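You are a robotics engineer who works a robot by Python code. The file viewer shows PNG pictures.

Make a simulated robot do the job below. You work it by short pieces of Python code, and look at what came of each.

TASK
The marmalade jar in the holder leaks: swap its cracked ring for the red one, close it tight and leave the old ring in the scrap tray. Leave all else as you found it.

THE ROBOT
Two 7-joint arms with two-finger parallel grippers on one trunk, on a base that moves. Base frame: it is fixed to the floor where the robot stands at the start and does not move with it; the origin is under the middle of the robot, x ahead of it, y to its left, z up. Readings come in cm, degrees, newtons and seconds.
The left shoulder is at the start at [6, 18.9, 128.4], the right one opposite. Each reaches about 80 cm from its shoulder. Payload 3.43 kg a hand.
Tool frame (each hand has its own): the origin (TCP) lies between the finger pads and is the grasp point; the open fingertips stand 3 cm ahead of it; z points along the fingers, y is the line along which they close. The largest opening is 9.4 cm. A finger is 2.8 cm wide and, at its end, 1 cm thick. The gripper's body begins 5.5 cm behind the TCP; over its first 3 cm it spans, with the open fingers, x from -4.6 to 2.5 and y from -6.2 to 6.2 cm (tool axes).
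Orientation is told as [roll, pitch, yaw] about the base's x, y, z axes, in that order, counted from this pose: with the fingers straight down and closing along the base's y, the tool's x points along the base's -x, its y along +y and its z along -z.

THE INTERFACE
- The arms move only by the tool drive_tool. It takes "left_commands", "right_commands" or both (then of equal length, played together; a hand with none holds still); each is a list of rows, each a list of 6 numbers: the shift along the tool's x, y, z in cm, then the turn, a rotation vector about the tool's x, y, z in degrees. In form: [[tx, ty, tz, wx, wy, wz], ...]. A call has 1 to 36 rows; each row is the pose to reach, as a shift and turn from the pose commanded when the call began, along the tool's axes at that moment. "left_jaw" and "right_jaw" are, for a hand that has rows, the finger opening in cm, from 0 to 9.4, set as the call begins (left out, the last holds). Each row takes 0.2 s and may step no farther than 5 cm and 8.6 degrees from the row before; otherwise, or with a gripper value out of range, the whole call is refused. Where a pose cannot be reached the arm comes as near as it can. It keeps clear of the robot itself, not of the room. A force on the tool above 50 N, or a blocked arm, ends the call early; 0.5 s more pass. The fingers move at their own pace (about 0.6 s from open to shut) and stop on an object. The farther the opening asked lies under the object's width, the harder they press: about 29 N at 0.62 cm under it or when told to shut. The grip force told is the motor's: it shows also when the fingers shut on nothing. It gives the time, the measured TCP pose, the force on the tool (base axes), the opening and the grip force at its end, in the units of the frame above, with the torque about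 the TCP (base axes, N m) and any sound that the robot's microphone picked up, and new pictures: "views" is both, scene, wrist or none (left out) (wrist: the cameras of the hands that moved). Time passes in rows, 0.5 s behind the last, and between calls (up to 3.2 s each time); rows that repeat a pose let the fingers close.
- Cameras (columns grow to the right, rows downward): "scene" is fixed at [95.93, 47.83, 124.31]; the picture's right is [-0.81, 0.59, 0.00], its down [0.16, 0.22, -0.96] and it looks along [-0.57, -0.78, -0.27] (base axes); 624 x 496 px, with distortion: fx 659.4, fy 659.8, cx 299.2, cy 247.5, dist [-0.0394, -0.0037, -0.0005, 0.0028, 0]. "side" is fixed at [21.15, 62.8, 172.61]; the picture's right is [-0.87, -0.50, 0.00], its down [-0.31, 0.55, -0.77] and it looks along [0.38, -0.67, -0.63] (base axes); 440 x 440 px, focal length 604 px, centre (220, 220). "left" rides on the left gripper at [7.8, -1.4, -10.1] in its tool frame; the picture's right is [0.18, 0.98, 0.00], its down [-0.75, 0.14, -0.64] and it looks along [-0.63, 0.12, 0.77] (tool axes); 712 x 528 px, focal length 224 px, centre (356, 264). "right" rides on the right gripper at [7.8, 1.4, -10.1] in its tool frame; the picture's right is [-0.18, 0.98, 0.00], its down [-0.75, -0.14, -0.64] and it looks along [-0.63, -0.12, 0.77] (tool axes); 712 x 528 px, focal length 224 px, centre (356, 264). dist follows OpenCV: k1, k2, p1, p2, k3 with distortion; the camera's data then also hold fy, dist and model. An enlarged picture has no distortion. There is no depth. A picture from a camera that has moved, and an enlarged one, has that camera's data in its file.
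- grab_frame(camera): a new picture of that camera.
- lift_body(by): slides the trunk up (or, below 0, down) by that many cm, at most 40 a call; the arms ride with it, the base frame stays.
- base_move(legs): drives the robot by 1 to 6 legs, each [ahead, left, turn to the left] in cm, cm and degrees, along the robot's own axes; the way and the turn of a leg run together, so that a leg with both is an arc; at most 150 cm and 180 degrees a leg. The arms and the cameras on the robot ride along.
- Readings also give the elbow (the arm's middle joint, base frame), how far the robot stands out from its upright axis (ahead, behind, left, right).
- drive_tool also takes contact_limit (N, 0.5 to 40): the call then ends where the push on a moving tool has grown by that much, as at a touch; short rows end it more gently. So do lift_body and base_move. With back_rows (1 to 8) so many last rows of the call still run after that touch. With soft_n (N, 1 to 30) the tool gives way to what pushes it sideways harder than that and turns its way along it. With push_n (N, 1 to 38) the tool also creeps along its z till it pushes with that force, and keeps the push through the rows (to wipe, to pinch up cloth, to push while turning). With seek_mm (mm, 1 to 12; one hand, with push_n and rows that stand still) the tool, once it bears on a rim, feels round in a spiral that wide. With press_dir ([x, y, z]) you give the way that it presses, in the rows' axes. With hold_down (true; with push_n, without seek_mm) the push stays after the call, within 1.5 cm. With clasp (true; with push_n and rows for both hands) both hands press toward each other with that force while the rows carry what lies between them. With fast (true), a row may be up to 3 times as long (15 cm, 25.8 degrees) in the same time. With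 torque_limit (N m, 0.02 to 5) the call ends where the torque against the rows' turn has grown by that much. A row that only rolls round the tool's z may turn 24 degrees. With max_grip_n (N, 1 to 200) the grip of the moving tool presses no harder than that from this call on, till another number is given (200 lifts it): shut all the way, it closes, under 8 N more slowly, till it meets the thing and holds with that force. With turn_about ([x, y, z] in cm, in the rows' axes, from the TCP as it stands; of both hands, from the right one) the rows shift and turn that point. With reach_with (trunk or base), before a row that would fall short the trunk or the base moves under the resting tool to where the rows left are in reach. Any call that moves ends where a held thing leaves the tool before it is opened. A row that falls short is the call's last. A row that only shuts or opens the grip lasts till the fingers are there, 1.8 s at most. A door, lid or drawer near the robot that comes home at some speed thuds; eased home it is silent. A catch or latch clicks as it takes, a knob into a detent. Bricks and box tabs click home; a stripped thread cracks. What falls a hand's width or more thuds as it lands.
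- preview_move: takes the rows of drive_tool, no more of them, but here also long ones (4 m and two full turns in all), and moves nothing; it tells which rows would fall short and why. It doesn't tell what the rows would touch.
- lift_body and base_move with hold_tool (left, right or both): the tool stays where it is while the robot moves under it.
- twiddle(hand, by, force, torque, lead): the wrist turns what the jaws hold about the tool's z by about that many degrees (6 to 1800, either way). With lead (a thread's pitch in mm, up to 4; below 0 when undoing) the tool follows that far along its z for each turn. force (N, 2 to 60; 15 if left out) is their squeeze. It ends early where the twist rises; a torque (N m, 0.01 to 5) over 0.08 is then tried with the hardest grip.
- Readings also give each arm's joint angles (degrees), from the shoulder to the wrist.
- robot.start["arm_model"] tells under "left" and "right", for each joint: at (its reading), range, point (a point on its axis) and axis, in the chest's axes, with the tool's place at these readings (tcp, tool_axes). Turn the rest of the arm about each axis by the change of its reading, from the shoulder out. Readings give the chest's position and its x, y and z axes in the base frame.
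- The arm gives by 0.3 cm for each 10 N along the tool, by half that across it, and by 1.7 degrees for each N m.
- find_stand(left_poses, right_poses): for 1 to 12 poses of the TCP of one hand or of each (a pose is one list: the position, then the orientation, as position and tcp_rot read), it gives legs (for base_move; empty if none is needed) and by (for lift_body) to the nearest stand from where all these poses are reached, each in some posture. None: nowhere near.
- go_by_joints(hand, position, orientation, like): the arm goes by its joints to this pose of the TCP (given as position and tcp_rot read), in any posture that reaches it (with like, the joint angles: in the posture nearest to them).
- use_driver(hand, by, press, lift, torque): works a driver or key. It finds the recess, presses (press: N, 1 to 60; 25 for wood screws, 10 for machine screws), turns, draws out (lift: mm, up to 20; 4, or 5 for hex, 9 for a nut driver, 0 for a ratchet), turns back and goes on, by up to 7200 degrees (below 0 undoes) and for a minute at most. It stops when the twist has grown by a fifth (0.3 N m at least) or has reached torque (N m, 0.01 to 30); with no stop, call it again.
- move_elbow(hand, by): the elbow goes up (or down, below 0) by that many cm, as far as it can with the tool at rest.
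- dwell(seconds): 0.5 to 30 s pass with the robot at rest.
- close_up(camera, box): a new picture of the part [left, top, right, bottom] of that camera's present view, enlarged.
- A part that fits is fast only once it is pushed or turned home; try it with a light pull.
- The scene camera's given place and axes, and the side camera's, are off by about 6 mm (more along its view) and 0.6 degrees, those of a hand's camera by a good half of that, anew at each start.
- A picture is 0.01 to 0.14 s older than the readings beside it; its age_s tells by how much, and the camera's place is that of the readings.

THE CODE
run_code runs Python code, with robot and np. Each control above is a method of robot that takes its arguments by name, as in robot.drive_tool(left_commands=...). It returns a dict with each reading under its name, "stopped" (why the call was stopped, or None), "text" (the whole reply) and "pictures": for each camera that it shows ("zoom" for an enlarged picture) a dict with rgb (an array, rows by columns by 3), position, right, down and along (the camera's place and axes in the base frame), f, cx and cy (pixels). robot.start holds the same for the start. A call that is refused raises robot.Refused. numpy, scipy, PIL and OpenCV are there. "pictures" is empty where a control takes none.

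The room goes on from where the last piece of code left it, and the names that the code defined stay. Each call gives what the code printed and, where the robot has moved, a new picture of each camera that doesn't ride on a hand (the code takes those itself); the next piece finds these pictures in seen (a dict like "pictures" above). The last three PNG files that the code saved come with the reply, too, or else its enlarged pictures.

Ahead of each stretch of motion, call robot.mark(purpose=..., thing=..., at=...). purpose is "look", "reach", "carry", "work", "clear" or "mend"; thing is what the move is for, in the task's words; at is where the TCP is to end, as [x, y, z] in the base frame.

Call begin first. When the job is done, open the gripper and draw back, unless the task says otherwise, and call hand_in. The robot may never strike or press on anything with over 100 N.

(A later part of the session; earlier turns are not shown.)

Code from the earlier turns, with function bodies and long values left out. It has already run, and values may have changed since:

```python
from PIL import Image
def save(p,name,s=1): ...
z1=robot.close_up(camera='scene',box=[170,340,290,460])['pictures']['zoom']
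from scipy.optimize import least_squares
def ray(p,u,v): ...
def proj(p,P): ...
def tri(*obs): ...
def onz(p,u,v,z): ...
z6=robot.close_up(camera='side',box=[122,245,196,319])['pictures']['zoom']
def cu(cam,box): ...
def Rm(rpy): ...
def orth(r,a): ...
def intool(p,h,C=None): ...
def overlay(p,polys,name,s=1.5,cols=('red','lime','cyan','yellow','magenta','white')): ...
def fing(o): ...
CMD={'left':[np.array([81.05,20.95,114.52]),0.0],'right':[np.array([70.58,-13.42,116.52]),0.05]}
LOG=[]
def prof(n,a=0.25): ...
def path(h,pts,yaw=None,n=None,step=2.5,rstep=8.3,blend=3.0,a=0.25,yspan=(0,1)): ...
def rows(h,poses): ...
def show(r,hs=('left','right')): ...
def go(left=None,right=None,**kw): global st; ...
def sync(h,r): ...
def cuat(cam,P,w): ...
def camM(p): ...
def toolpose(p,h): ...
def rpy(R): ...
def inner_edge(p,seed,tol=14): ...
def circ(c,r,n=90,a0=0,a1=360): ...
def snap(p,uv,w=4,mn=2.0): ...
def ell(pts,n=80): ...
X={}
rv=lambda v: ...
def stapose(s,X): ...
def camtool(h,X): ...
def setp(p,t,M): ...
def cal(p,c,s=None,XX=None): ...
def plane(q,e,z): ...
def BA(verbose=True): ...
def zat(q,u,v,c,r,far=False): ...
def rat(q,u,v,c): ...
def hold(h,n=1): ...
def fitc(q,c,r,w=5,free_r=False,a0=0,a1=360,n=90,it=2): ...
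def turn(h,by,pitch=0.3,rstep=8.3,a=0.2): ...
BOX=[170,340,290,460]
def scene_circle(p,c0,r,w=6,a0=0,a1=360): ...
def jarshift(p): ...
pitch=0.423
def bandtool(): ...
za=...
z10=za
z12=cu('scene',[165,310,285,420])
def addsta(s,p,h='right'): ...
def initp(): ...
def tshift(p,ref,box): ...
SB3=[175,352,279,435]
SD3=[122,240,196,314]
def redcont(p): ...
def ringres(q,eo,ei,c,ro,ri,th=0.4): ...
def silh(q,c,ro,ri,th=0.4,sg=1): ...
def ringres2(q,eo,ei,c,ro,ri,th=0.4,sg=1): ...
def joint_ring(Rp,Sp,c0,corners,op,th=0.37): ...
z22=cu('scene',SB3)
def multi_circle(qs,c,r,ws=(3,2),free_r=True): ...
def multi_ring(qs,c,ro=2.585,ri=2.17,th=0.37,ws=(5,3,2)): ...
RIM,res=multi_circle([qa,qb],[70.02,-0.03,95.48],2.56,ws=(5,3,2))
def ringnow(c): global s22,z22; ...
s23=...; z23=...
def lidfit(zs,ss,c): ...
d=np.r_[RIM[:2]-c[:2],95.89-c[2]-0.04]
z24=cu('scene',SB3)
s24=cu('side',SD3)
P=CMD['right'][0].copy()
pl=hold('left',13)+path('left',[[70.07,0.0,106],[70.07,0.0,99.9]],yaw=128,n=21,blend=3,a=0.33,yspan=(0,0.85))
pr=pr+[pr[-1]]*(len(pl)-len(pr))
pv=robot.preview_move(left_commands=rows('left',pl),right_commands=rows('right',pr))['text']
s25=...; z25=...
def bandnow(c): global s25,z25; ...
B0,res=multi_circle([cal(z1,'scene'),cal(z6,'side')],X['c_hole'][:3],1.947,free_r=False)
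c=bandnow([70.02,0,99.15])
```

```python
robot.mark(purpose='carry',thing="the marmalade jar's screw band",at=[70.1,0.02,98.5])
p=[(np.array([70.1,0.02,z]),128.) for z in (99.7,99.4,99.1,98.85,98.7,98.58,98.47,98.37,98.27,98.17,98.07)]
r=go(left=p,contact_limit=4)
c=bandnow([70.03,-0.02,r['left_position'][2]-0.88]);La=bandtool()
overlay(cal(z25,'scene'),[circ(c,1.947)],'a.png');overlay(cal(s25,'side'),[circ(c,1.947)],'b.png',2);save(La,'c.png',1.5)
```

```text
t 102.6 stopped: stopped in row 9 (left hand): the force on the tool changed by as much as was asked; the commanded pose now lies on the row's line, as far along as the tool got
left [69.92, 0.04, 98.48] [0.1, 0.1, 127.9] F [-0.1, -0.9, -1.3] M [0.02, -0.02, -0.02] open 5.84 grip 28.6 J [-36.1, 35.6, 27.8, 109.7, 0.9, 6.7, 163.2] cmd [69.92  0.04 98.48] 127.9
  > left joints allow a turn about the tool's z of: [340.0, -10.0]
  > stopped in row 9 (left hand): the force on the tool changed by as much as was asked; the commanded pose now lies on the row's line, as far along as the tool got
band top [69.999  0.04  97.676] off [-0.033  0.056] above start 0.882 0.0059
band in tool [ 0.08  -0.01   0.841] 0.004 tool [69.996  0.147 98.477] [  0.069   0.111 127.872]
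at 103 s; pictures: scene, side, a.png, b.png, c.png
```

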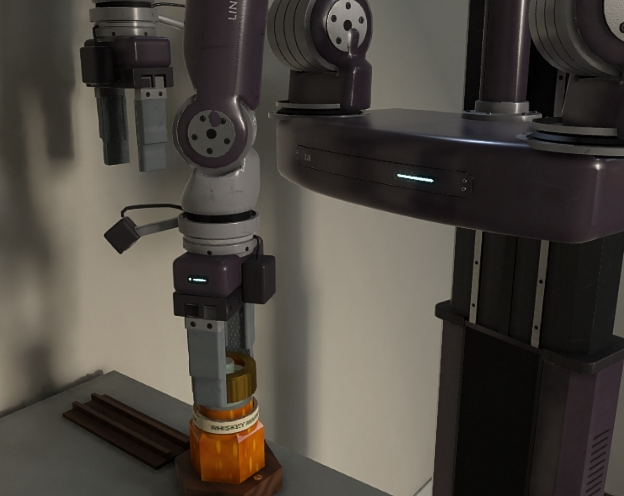

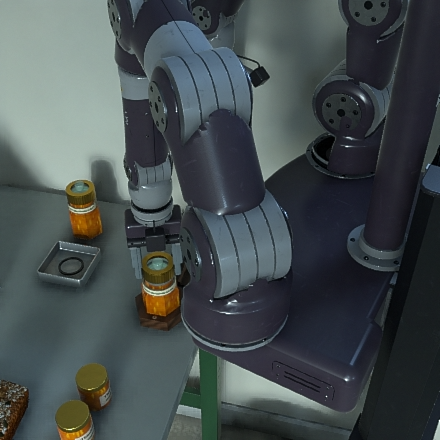

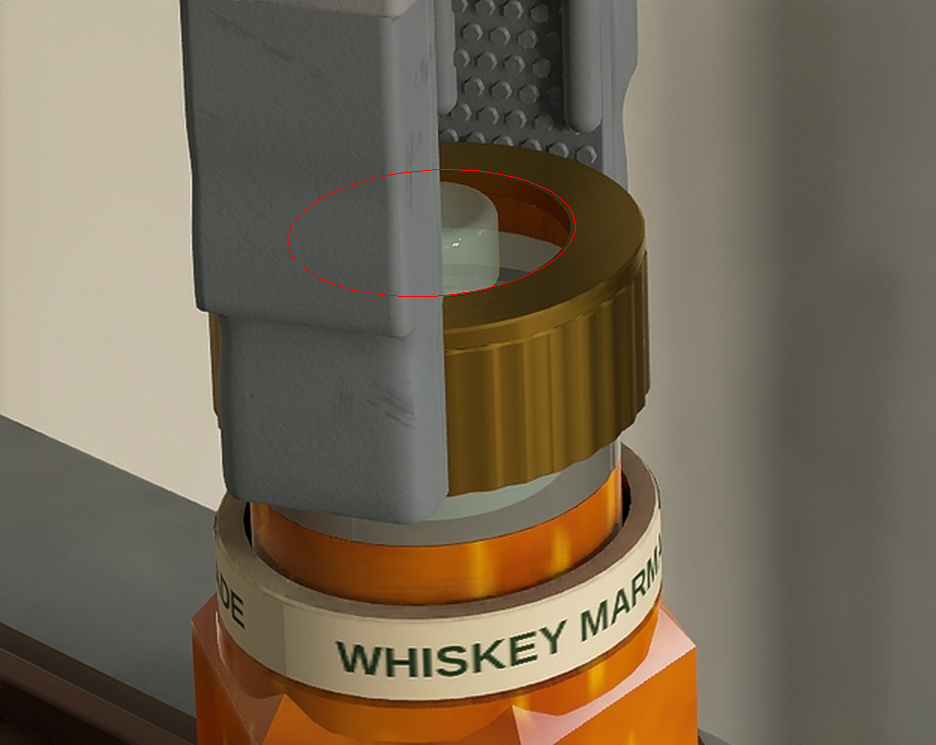

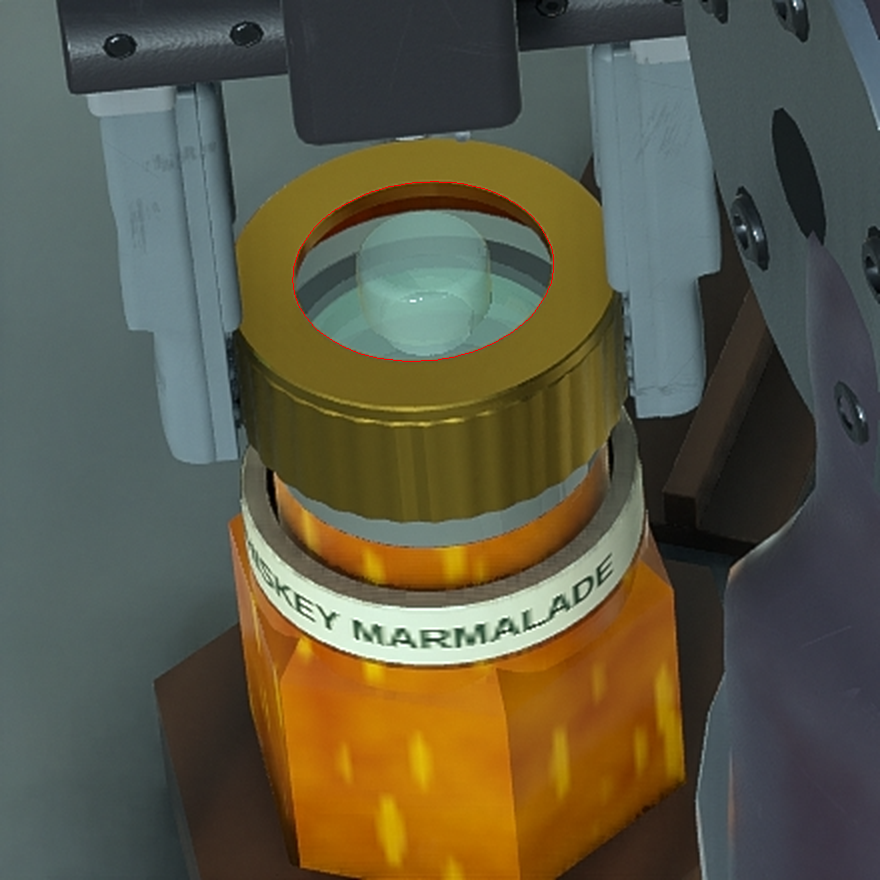

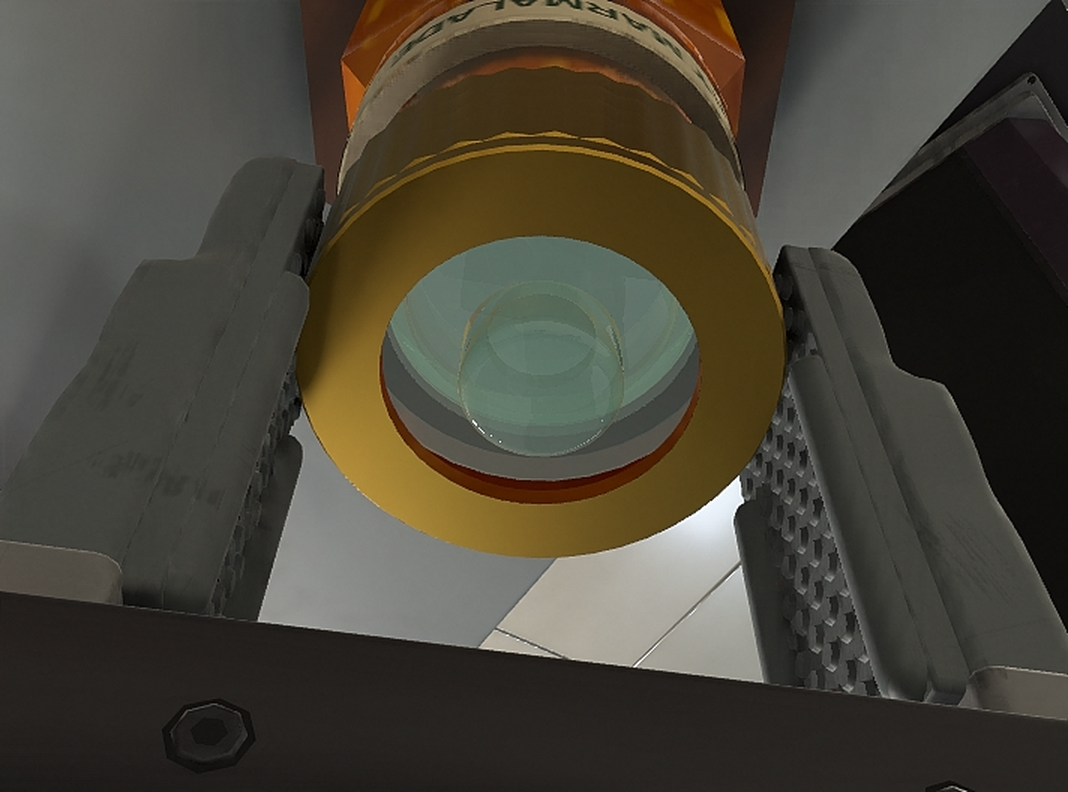

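```python
CMD['left']=[np.array([70.1,0.02,98.38]),128.]
robot.mark(purpose='work',thing="the marmalade jar's screw band",at=[70.08,0.02,98.0])
p=hold('left',1)+path('left',[[70.07,0.02,98.38]],yaw=-195,rstep=18,a=0.2)
r=go(left=p,push_n=5,torque_limit=0.4)
c=bandnow([70.03,-0.02,r['left_position'][2]-0.85]);La=bandtool()
overlay(cal(z25,'scene'),[circ(c,1.947)],'a.png');overlay(cal(s25,'side'),[circ(c,1.947)],'b.png',2);save(La,'c.png',1.5)
```

```text
t 107.8 stopped: None
left [69.8, -0.05, 98.11] [0.0, 0.0, 164.8] F [1.5, -0.1, 5.6] M [-0.04, -0.04, 0.06] open 5.84 grip 28.7 J [-36.3, 34.6, 30.8, 107.4, 0.1, 7.0, -158.9] cmd [69.8  -0.05 98.11] -195.2
  > left joints allow a turn about the tool's z of: [10.0, -330.0]
band top [70.053 -0.079 97.159] off [ 0.021 -0.064] above start 0.365 0.0084
band in tool [ 0.081 -0.012  0.836] 0.004 tool [69.938  0.064 98.11 ] [ -0.057  -0.01  164.716]
at 108 s; pictures: scene, side, a.png, b.png, c.png
```

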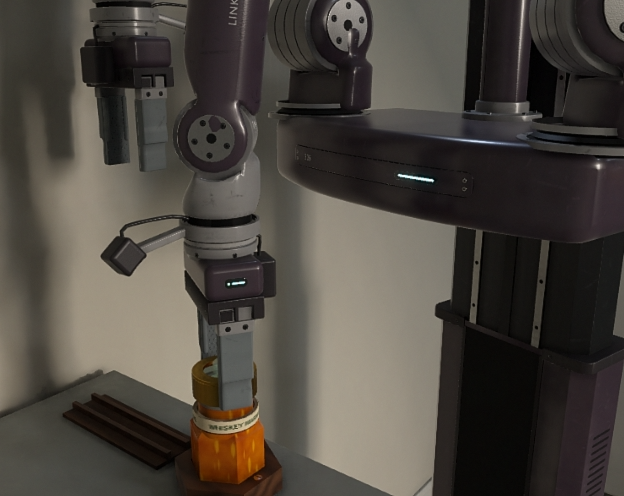

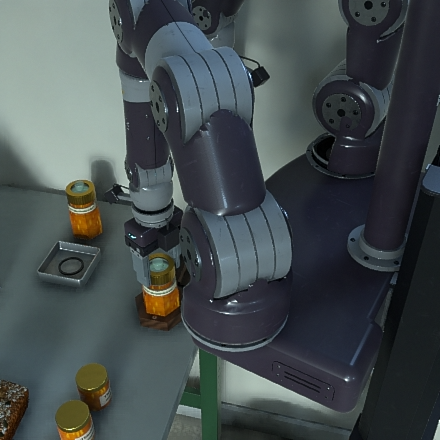

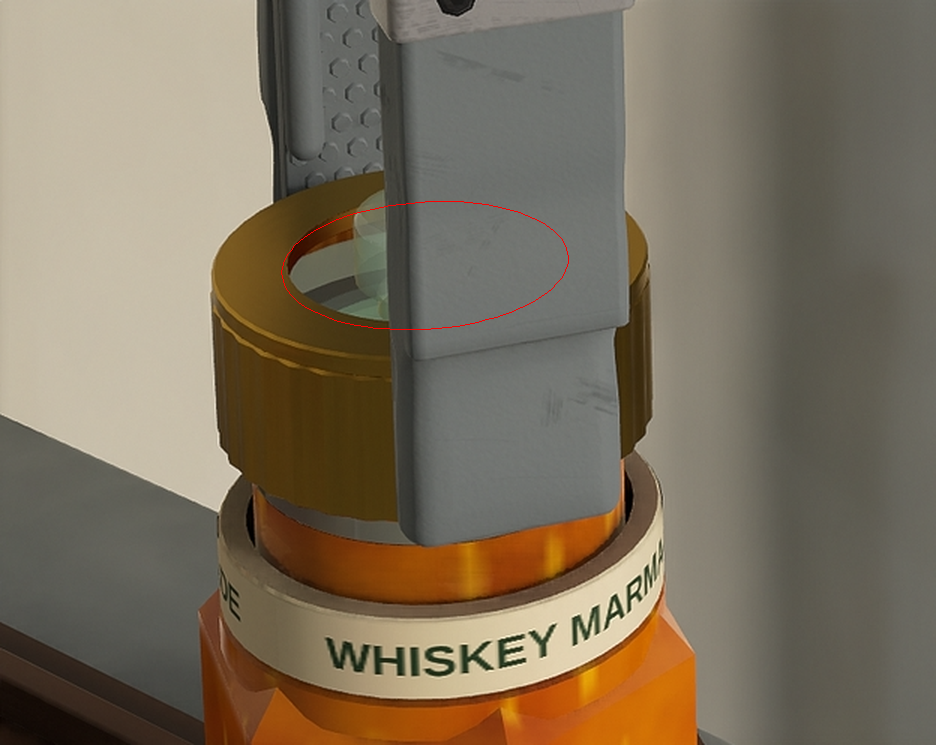

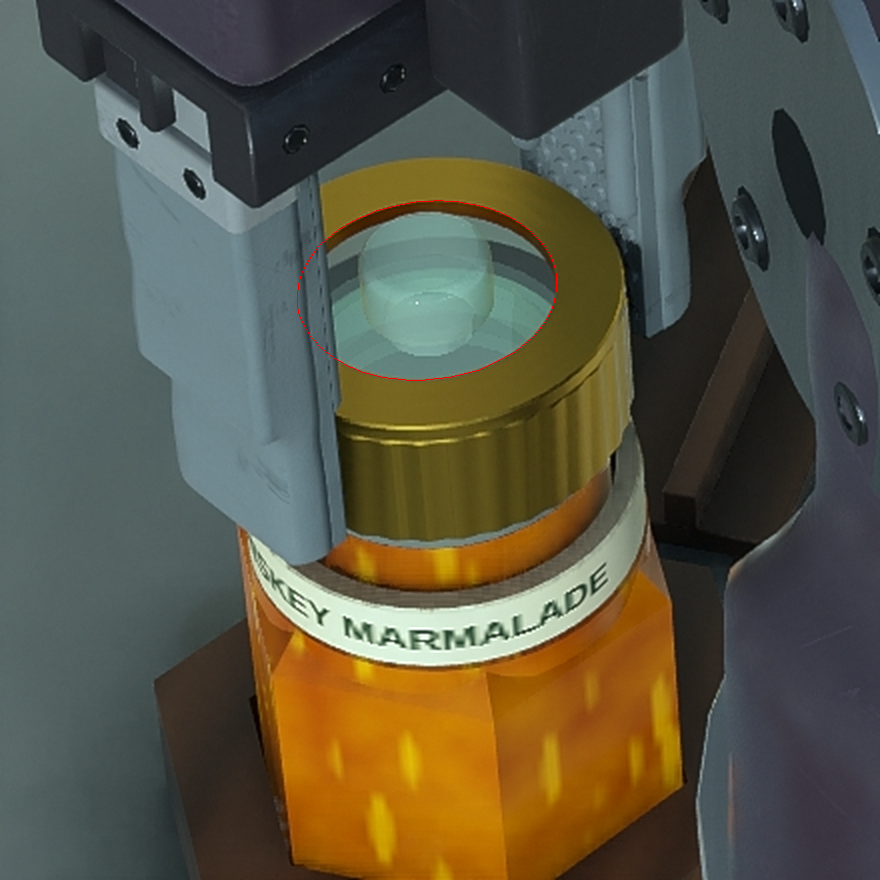

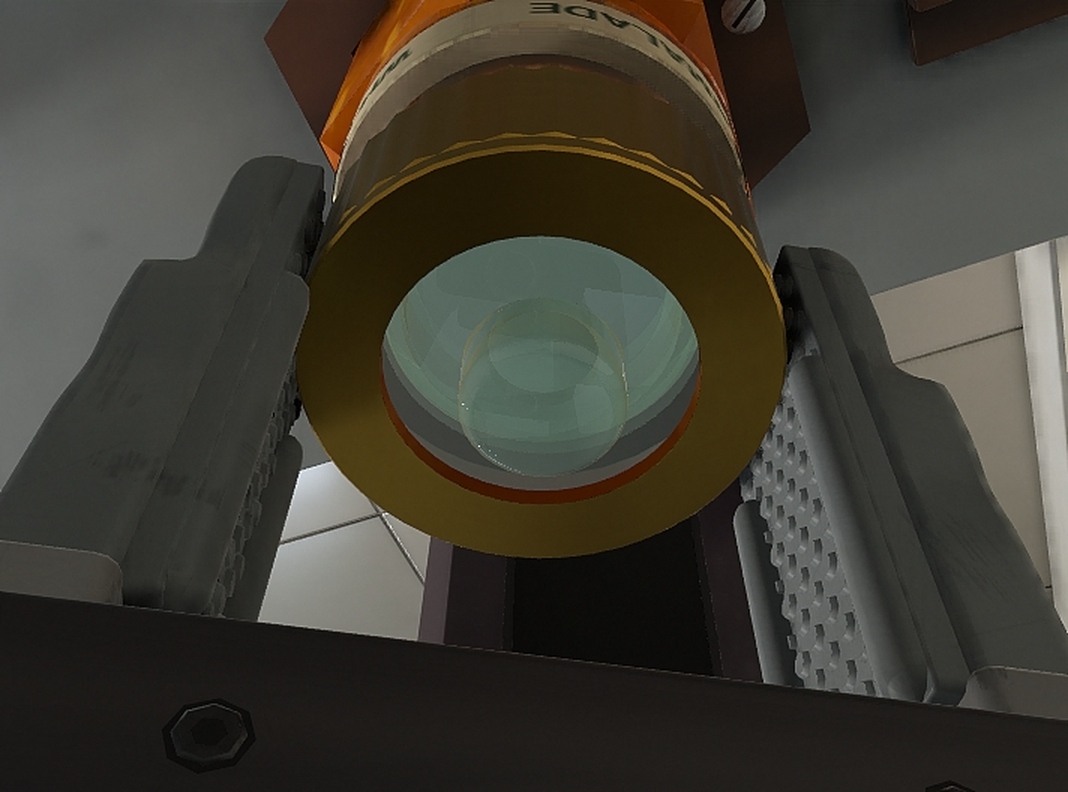

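```python
CMD['left']=[np.array([70.07,0.02,97.85]),-195.]
Z0=scene_circle(z1,[*B0[:2],96.8],1.947)[0][2]
def bandz(guess):
    global za
    za=cu('scene',BOX);o=[scene_circle(za,[*B0[:2],guess+dz],1.947,w=4) for dz in (-.1,0,.1)];c,res=min(o,key=lambda a:a[1])
    print('band above start',round(c[2]-Z0,3),c,round(res,4),jarshift(za));return c[2]
zb=bandz(97.29)
robot.mark(purpose='work',thing="the marmalade jar's screw band",at=[70.07,0.02,97.65])
go(left=hold('left',1)+path('left',[[70.07,0.02,98.03]],yaw=128,rstep=22,a=0.2),left_jaw=7.2)
go(left=hold('left',1),left_jaw=0)
zb=bandz(zb)
r=go(left=turn('left',-323,0.47,rstep=19),torque_limit=0.35)
zb=bandz(zb-0.38);La=bandtool()
save(za,'a.png',1.5);save(La,'b.png',1.5)
```

```text
band above start 0.483 [70.003  0.001 97.281] 0.0028 jar label: right -0.02 up 0.00 (match 0.93)
t 112.8 stopped: None
left [69.84, -0.06, 98.14] [0.2, 0.0, 128.1] F [0.3, -1.1, 0.3] M [-0.02, 0.01, 0.0] open 7.24 grip 0.1 J [-36.2, 33.5, 32.7, 106.1, 1.5, 7.7, 162.8] cmd [70.07  0.02 98.03] 128.0
  > left joints allow a turn about the tool's z of: [340.0, -10.0]
t 113.7 stopped: None
left [69.92, -0.06, 98.19] [0.2, -0.1, 128.1] F [1.0, 1.1, 2.8] M [-0.05, 0.03, 0.0] open 5.81 grip 28.8 J [-36.2, 33.7, 32.3, 106.1, 1.1, 8.0, 163.2] cmd [70.07  0.02 98.03] 128.0
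  > left_mean force: [-0.17, 0.16, 0.64]
  > right_mean force: [0.3, -0.04, -0.06]
  > left joints allow a turn about the tool's z of: [340.0, -10.0]
band above start 0.49 [70.032 -0.015 97.288] 0.0016 jar label: right -0.02 up 0.00 (match 0.92)
t 118.4 stopped: None
left [70.02, -0.01, 97.87] [0.1, 0.0, 164.7] F [1.7, -0.6, 2.0] M [-0.25, 0.04, 0.05] open 5.81 grip 28.6 J [-36.3, 34.5, 32.0, 106.5, 0.0, 6.8, -158.8] cmd [70.07  0.02 97.61] -195.0
  > left joints allow a turn about the tool's z of: [10.0, -330.0]
band above start 0.126 [70.013 -0.005 96.924] 0.0056 jar label: right -0.11 up 0.00 (match 0.86)
band in tool [ 0.023 -0.01   0.883] 0.003 tool [70.17   0.145 97.739] [  0.054   0.092 164.753]
at 118 s; pictures: scene, side, a.png, b.png
```

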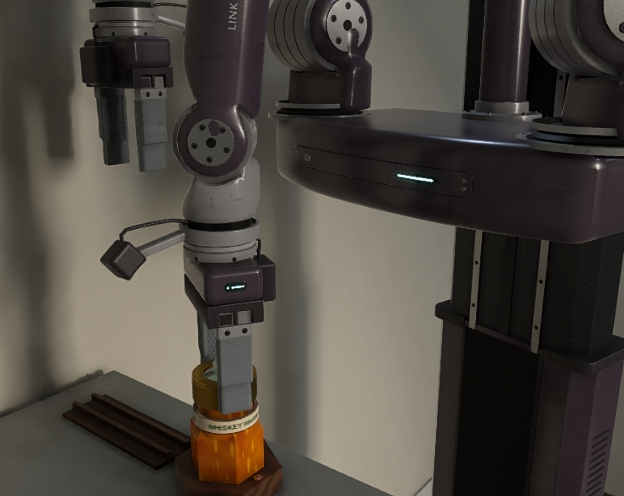

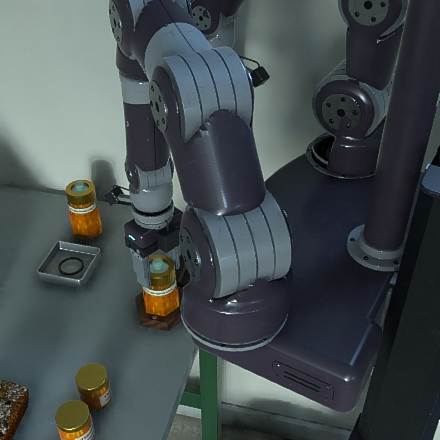

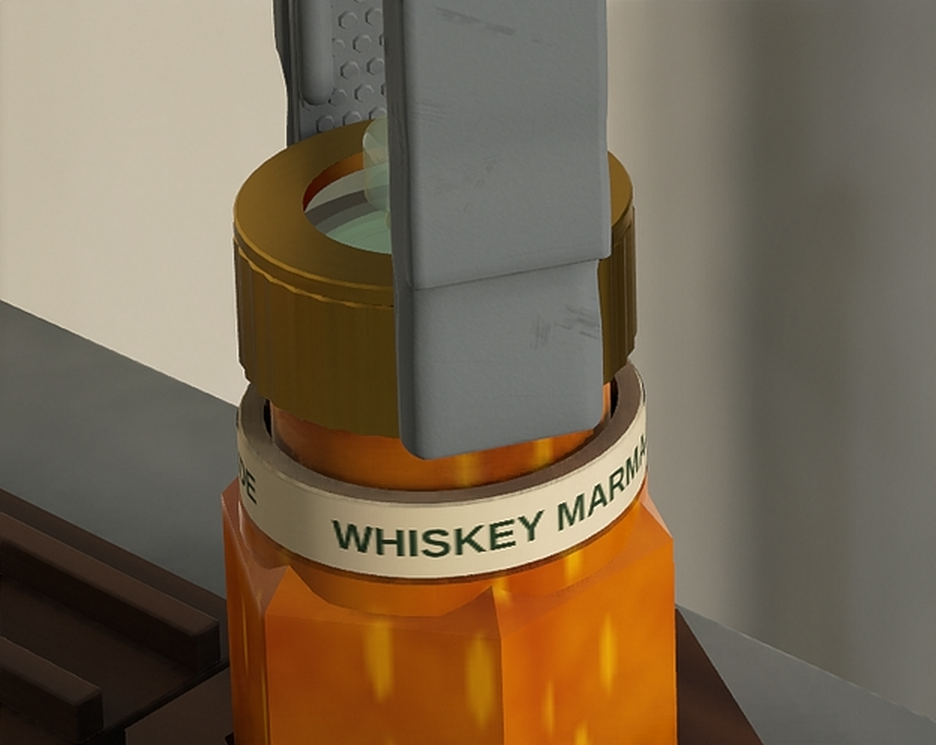

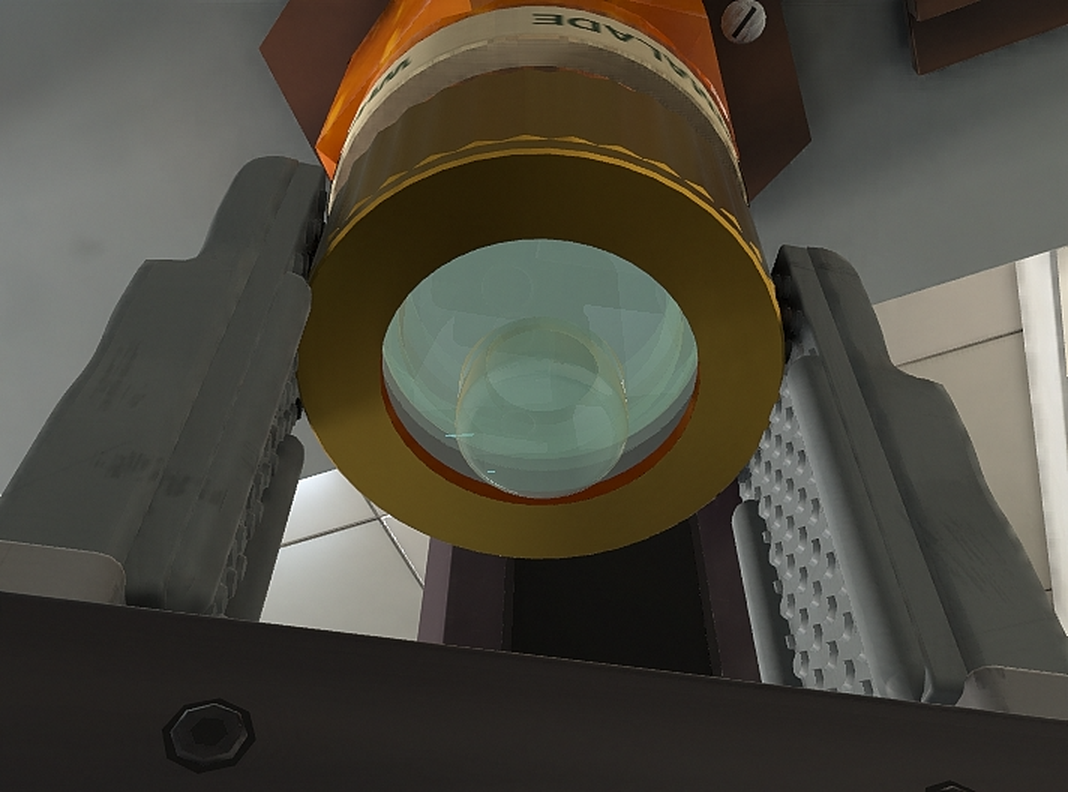

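```python
robot.mark(purpose='work',thing="the marmalade jar's screw band",at=[70.07,0.02,97.5])
go(left=hold('left',1)+path('left',[[70.07,0.02,97.6]],yaw=-15,rstep=22,a=0.25),left_jaw=7.2)
go(left=hold('left',1),left_jaw=0)
zb=bandz(zb);Lb=bandtool()
P,y=CMD['left'];ang=np.cumsum([5,10,12,12,10,8,6,5]+[4]*18)
r=go(left=[(P-[0,0,pitch*a/360],y-a) for a in ang],torque_limit=0.5)
zb=bandz(96.8);La=bandtool()
save(za,'a.png',1.5);save(Lb,'b.png',1.5);save(La,'c.png',1.5)
```

```text
t 121.4 stopped: None
left [69.88, -0.03, 97.78] [0.3, 0.1, -15.1] F [-0.1, -0.1, 0.7] M [0.04, 0.03, -0.01] open 7.21 grip 0.1 J [-36.5, 35.8, 30.3, 107.2, -0.8, 6.8, 22.1] cmd [70.07  0.02 97.6 ] -15.0
  > left joints allow a turn about the tool's z of: [190.0, -150.0]
t 122.3 stopped: None
left [69.9, 0.0, 97.82] [0.0, 0.2, -15.0] F [0.4, 1.9, 0.1] M [0.04, -0.07, 0.03] open 5.82 grip 28.5 J [-36.3, 35.8, 30.2, 107.2, 0.6, 6.9, 20.6] cmd [70.07  0.02 97.6 ] -15.0
  > left_mean force: [-0.2, 0.19, -0.1]
  > right_mean force: [0.48, -0.01, 0.11]
  > left joints allow a turn about the tool's z of: [190.0, -150.0]
band above start 0.108 [70.05  -0.025 96.906] 0.0018 jar label: right -0.11 up -0.02 (match 0.87)
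band in tool [-0.135 -0.001  1.148] 0.005 tool [70.017  0.025 97.714] [ -0.006   0.338 -15.111]
t 125.8 stopped: stopped in row 15 (left hand): the torque grew by the amount asked; the commanded pose is now the measured one
left [69.99, 0.19, 97.77] [-0.1, 0.1, -104.4] F [-1.2, 1.0, 0.2] M [-0.04, 0.04, -0.03] open 5.83 grip 29.3 J [-36.3, 36.1, 29.9, 107.4, 0.0, 6.6, -68.1] cmd [69.99  0.19 97.77] -104.4
  > left joints allow a turn about the tool's z of: [100.0, -240.0]
  > stopped in row 15 (left hand): the torque grew by the amount asked; the commanded pose is now the measured one
band above start 0.025 [70.011 -0.004 96.823] 0.0116 jar label: right 0.02 up 0.00 (match 0.96)
band in tool [-0.099 -0.004  1.147] 0.005 tool [69.996  0.078 97.614] [  -0.039    0.108 -104.4  ]
at 126 s; pictures: scene, side, a.png, b.png, c.png
```

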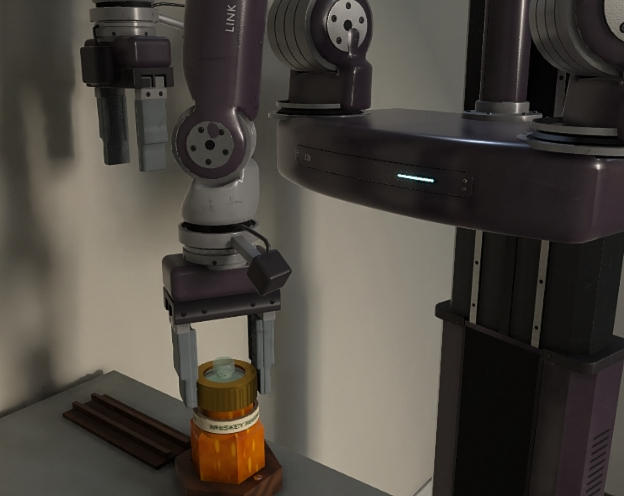

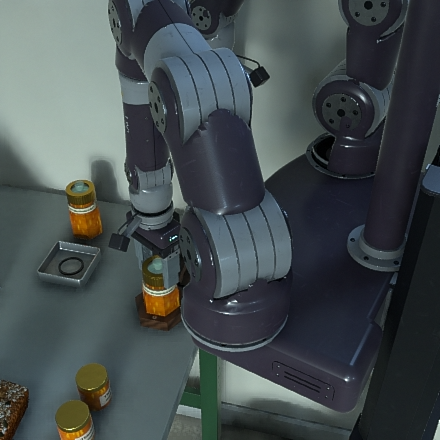

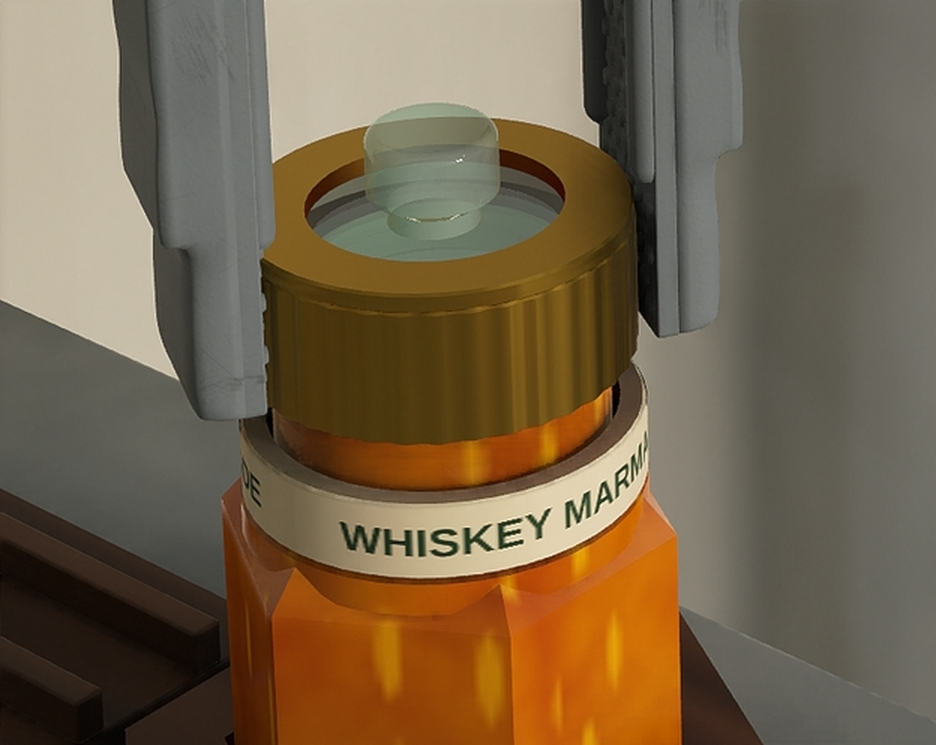

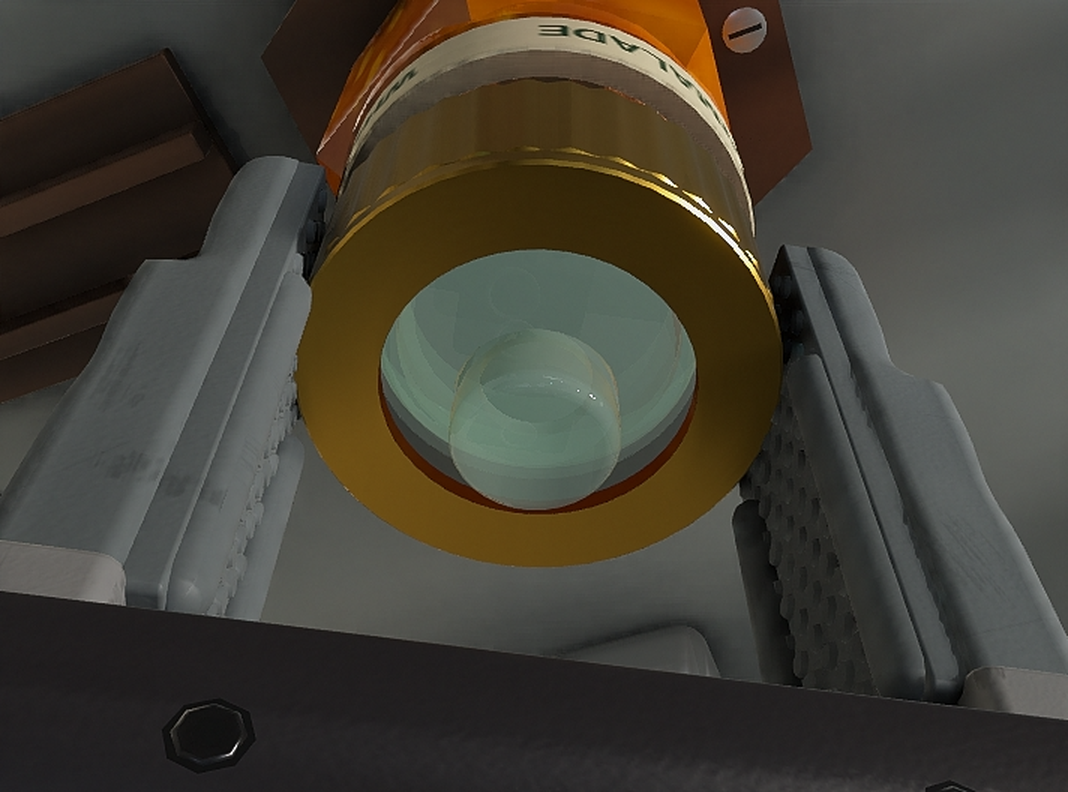

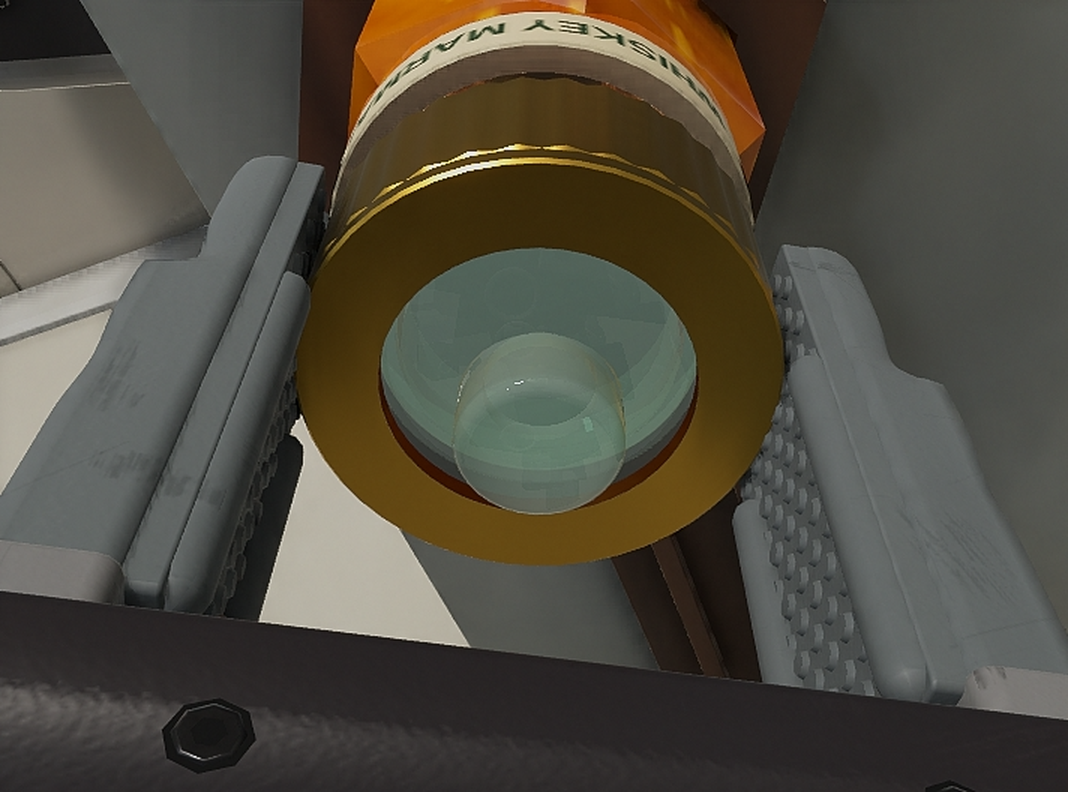

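```python
zprev=za
P,y=CMD['left'];ang=np.cumsum([2,2]+[1.5]*22)
robot.mark(purpose='work',thing="the marmalade jar's screw band",at=[70.05,0.02,97.6])
r=go(left=[(P-[0,0,0.05+pitch*a/360],y-a) for a in ang],torque_limit=1.0)
zb=bandz(96.8);La=bandtool()
save(za,'a.png',1.5);save(La,'c.png',1.5)
```

```text
t 132.4 stopped: None
left [69.93, -0.06, 97.69] [-0.2, 0.1, -140.2] F [0.3, -0.1, 1.6] M [-0.03, -0.03, 0.45] open 5.85 grip 29.2 J [-36.3, 36.4, 29.9, 107.2, -1.5, 6.7, -102.5] cmd [69.99  0.19 97.68] -141.4
  > left joints allow a turn about the tool's z of: [70.0, -270.0]
band above start -0.004 [70.044 -0.022 96.794] 0.0075 jar label: right -0.13 up -0.05 (match 0.88)
band in tool [-0.067 -0.003  1.082] 0.004 tool [70.01   0.071 97.617] [  -0.291    0.189 -140.425]
at 132 s; pictures: scene, side, a.png, c.png
```

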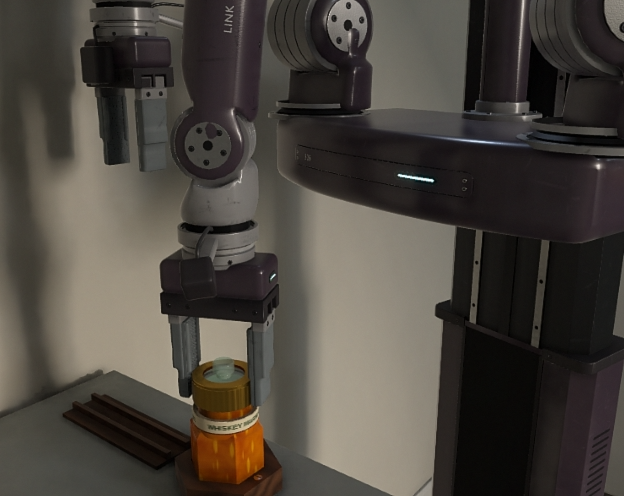

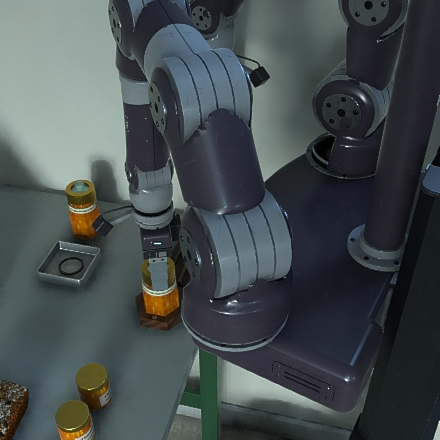

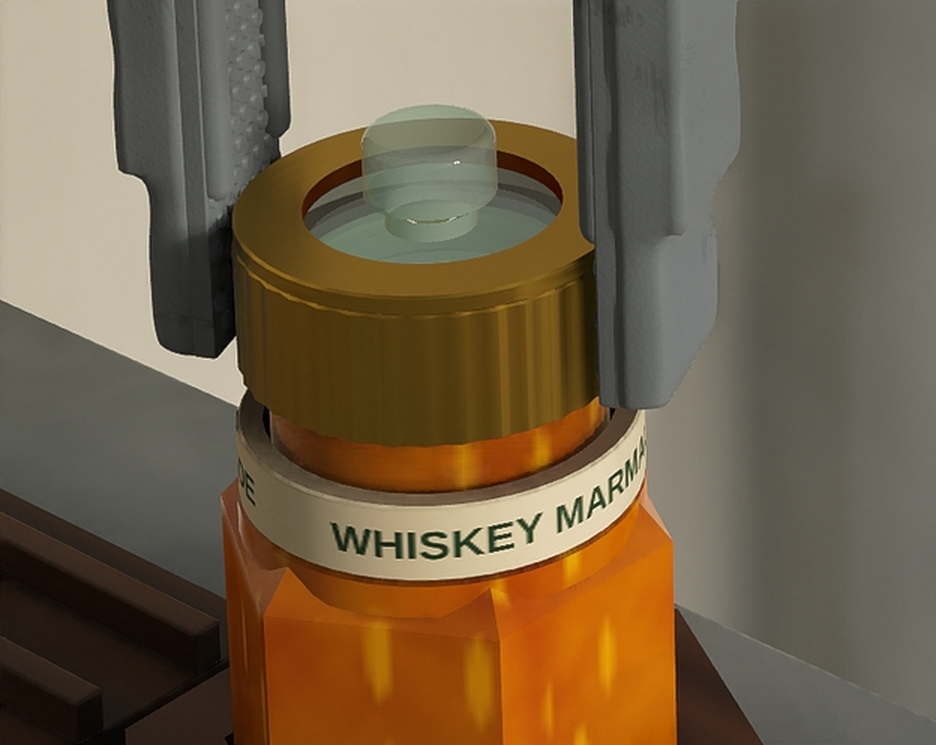

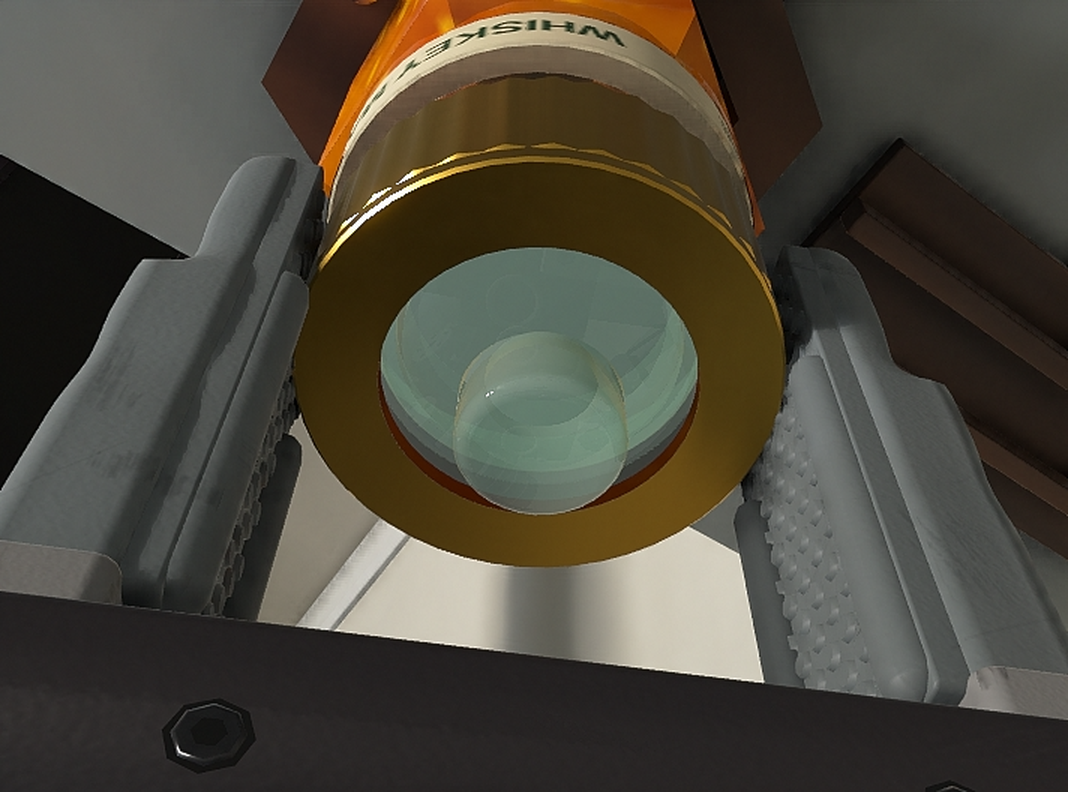

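```python
def arcz(p,r,z,a0=25,a1=95,w=3.5):
    q=cal(p,'scene');e=snap(q,proj(q,circ([*B0[:2],z],r,80,a0,a1)),w=w)
    zs=[]
    for u,v in e:
        o,d=ray(q,u,v);a=d[:2]@d[:2];ww=o[:2]-B0[:2];b=ww@d[:2];t=(-b-np.sqrt(max(b*b-a*(ww@ww-r*r),0)))/a;zs.append(o[2]+t*d[2])
    zs=np.array(zs);m=np.median(zs);return zs[abs(zs-m)<0.03].mean()
znow=cu('scene',BOX)
q=cal(z1,'scene');lt=zat(q,293,337,B0[:2],3.08);lb=zat(q,293,386,B0[:2],3.08);print(lt,lb)
for n,p in (('start',z1),('at 0.5 Nm',zprev),('now',za),('now2',znow)):
    h=arcz(p,1.947,96.8);a=arcz(p,3.08,lt);b=arcz(p,3.08,lb);print(n,round(h,3),round(a,3),round(b,3),'band-label',round(h-a,3),round(h-b,3))
Image.fromarray(np.hstack([p['rgb'][50:420,140:450] for p in (z1,zprev,znow)])).resize((1860,740),Image.LANCZOS).save('a.png')
```

```text
93.53 92.34
start 96.802 93.557 92.347 band-label 3.246 4.455
at 0.5 Nm 96.833 93.562 92.35 band-label 3.271 4.483
now 96.799 93.527 92.316 band-label 3.271 4.483
now2 96.798 93.527 92.316 band-label 3.271 4.483
at 132 s; pictures: a.png
```

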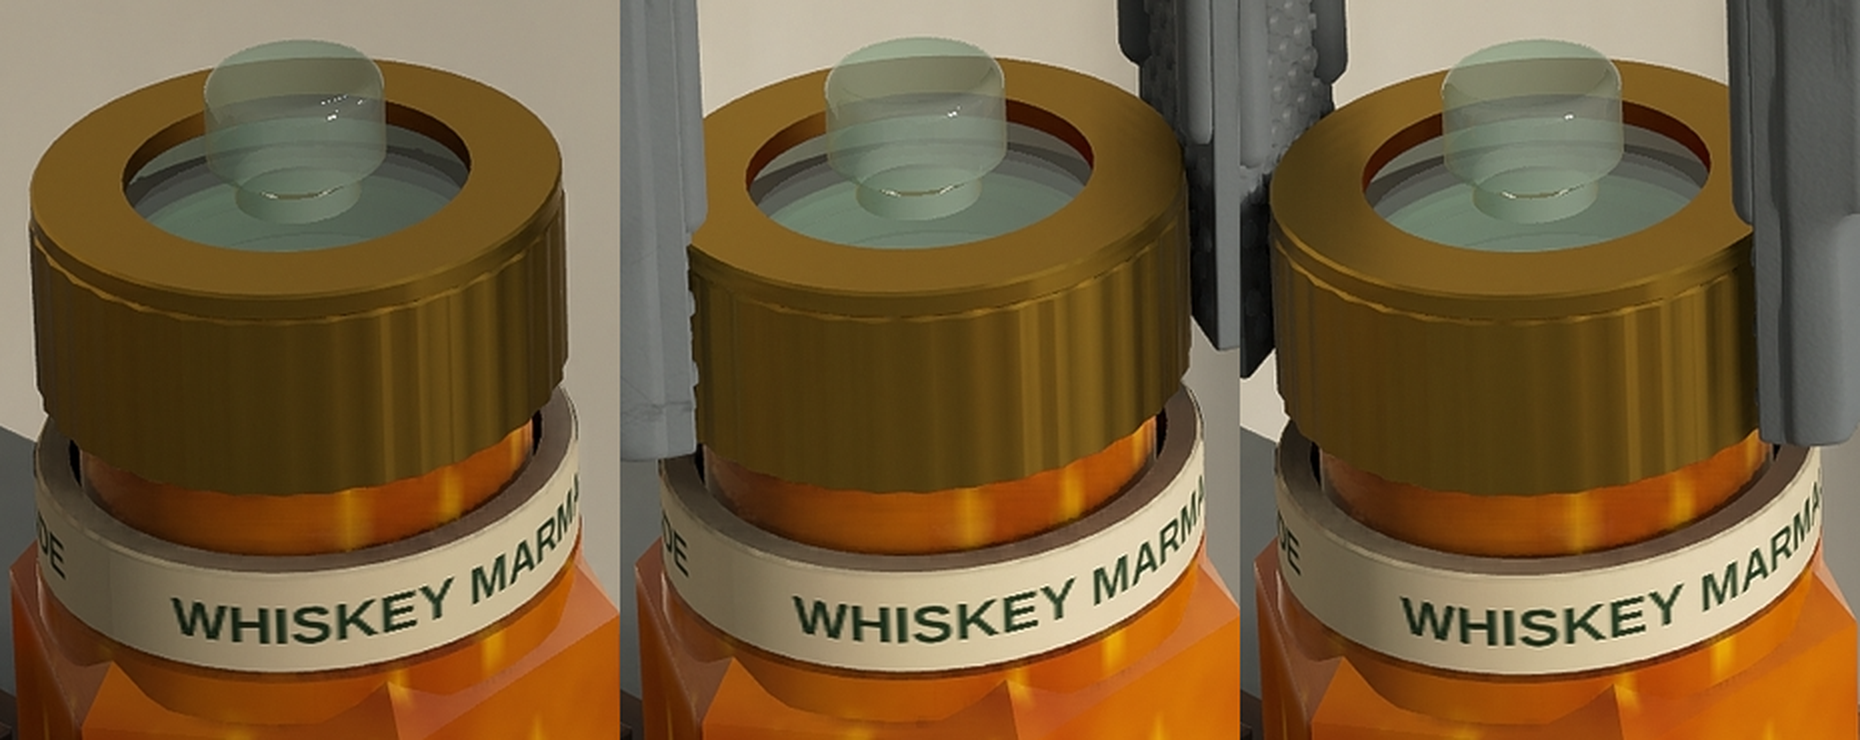

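```python
def arcz2(p,r,z,a0,a1,far,w=3.5,c=None):
    c=B0[:2] if c is None else c
    q=cal(p,'scene');e=snap(q,proj(q,circ([*c,z],r,60,a0,a1)),w=w,mn=1.2);zs=[]
    for u,v in e:
        o,d=ray(q,u,v);a=d[:2]@d[:2];ww=o[:2]-c;b=ww@d[:2];t=(-b+(1 if far else -1)*np.sqrt(max(b*b-a*(ww@ww-r*r),0)))/a;zs.append(o[2]+t*d[2])
    zs=np.array(zs);m=np.median(zs);return zs[abs(zs-m)<0.03].mean()
for n,p in (('start',z1),('old ring, band off',z10),('new ring, band off',z24),('new ring band loose',z25),('at 0.5',zprev),('now',znow)):
    k=arcz2(p,0.95,97.96,205,230,True);a=arcz2(p,3.08,93.55,35,90,False);print(n,'knob-label',round(k-a,3),round(a,3))
for n,p,c in (('old',z12,np.array([69.96,-0.11])),('old',z10,np.array([69.96,-0.11])),('red',z22,np.array([70.04,-0.045])),('red',z24,np.array([70.04,-0.045]))):
    t=arcz2(p,2.59,95.88,75,110,False,c=c);b=arcz2(p,2.59,95.5,75,110,False,c=c);print(n,round(t,3),round(b,3),round(t-b,3),'far top',round(arcz2(p,2.59,95.88,215,260,True,c=c),3))
for r_,c_ in LOG[-6:]: print(r_['time'],r_['left_moment'],r_['left_tcp_rot'],[l for l in r_['text'].split('\n') if 'sound' in l or 'heard' in l])
print(LOG[-1][0]['text'])
j2=cu('side',[45,170,119,244]);save(j2,'a.png',2)
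```

```text
start knob-label 4.385 93.556
old ring, band off knob-label 4.431 93.542
new ring, band off knob-label 4.41 93.536
new ring band loose knob-label 4.442 93.549
at 0.5 knob-label 4.415 93.56
now knob-label 4.414 93.526
old 95.861 95.443 0.418 far top 95.827
old 95.884 95.45 0.434 far top 95.837
numpy/_core/fromnumeric.py:3860: RuntimeWarning: Mean of empty slice.
  return _methods._mean(a, axis=axis, dtype=dtype,
numpy/_core/_methods.py:144: RuntimeWarning: invalid value encountered in scalar divide
  ret = ret.dtype.type(ret / rcount)
code46:7: RuntimeWarning: Mean of empty slice.
  zs=np.array(zs);m=np.median(zs);return zs[abs(zs-m)<0.03].mean()
red nan 95.527 nan far top 95.886
red 95.912 95.528 0.384 far top 95.891
113.7 [-0.05, 0.03, 0.0] [0.2, -0.1, 128.1] []
118.4 [-0.25, 0.04, 0.05] [0.1, 0.0, 164.7] []
121.4 [0.04, 0.03, -0.01] [0.3, 0.1, -15.1] []
122.3 [0.04, -0.07, 0.03] [0.0, 0.2, -15.0] []
125.8 [-0.04, 0.04, -0.03] [-0.1, 0.1, -104.4] []
132.4 [-0.03, -0.03, 0.45] [-0.2, 0.1, -140.2] []
time: 132.4
left_position: [69.93, -0.06, 97.69]
left_tcp_rot: [-0.2, 0.1, -140.2]
left_ft_force: [0.3, -0.1, 1.6]
left_moment: [-0.03, -0.03, 0.45]
left_opening: 5.85
left_grasp_force: 29.2
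left_joint angles: [-36.3, 36.4, 29.9, 107.2, -1.5, 6.7, -102.5]
left_elbow: [64.69, 3.89, 144.52]
right_position: [69.34, -19.45, 116.42]
right_tcp_rot: [0.0, 0.2, 10.0]
right_ft_force: [0.2, -0.8, 1.4]
right_moment: [-0.01, 0.05, -0.02]
right_opening: 6.01
right_grasp_force: 0.1
right_joint angles: [1.1, -5.0, 26.3, 126.1, -0.2, 32.8, -10.9]
right_elbow: [51.4, -19.07, 158.04]
left joints allow a turn about the tool's z of: [70.0, -270.0]
trunk travel left (down, up): [-85.8, 13.2]
robot x, y, heading: [38.34, -0.51, 0.0]
stands out: [39.2, 23.0, 28.0, 25.6]
chest position: [38.38, -0.16, 128.61]
chest axes: [[1.0, 0.0, -0.0008], [0.0, 1.0, 0.0006], [0.0008, -0.0006, 1.0]]
at 132 s; pictures: a.png
```

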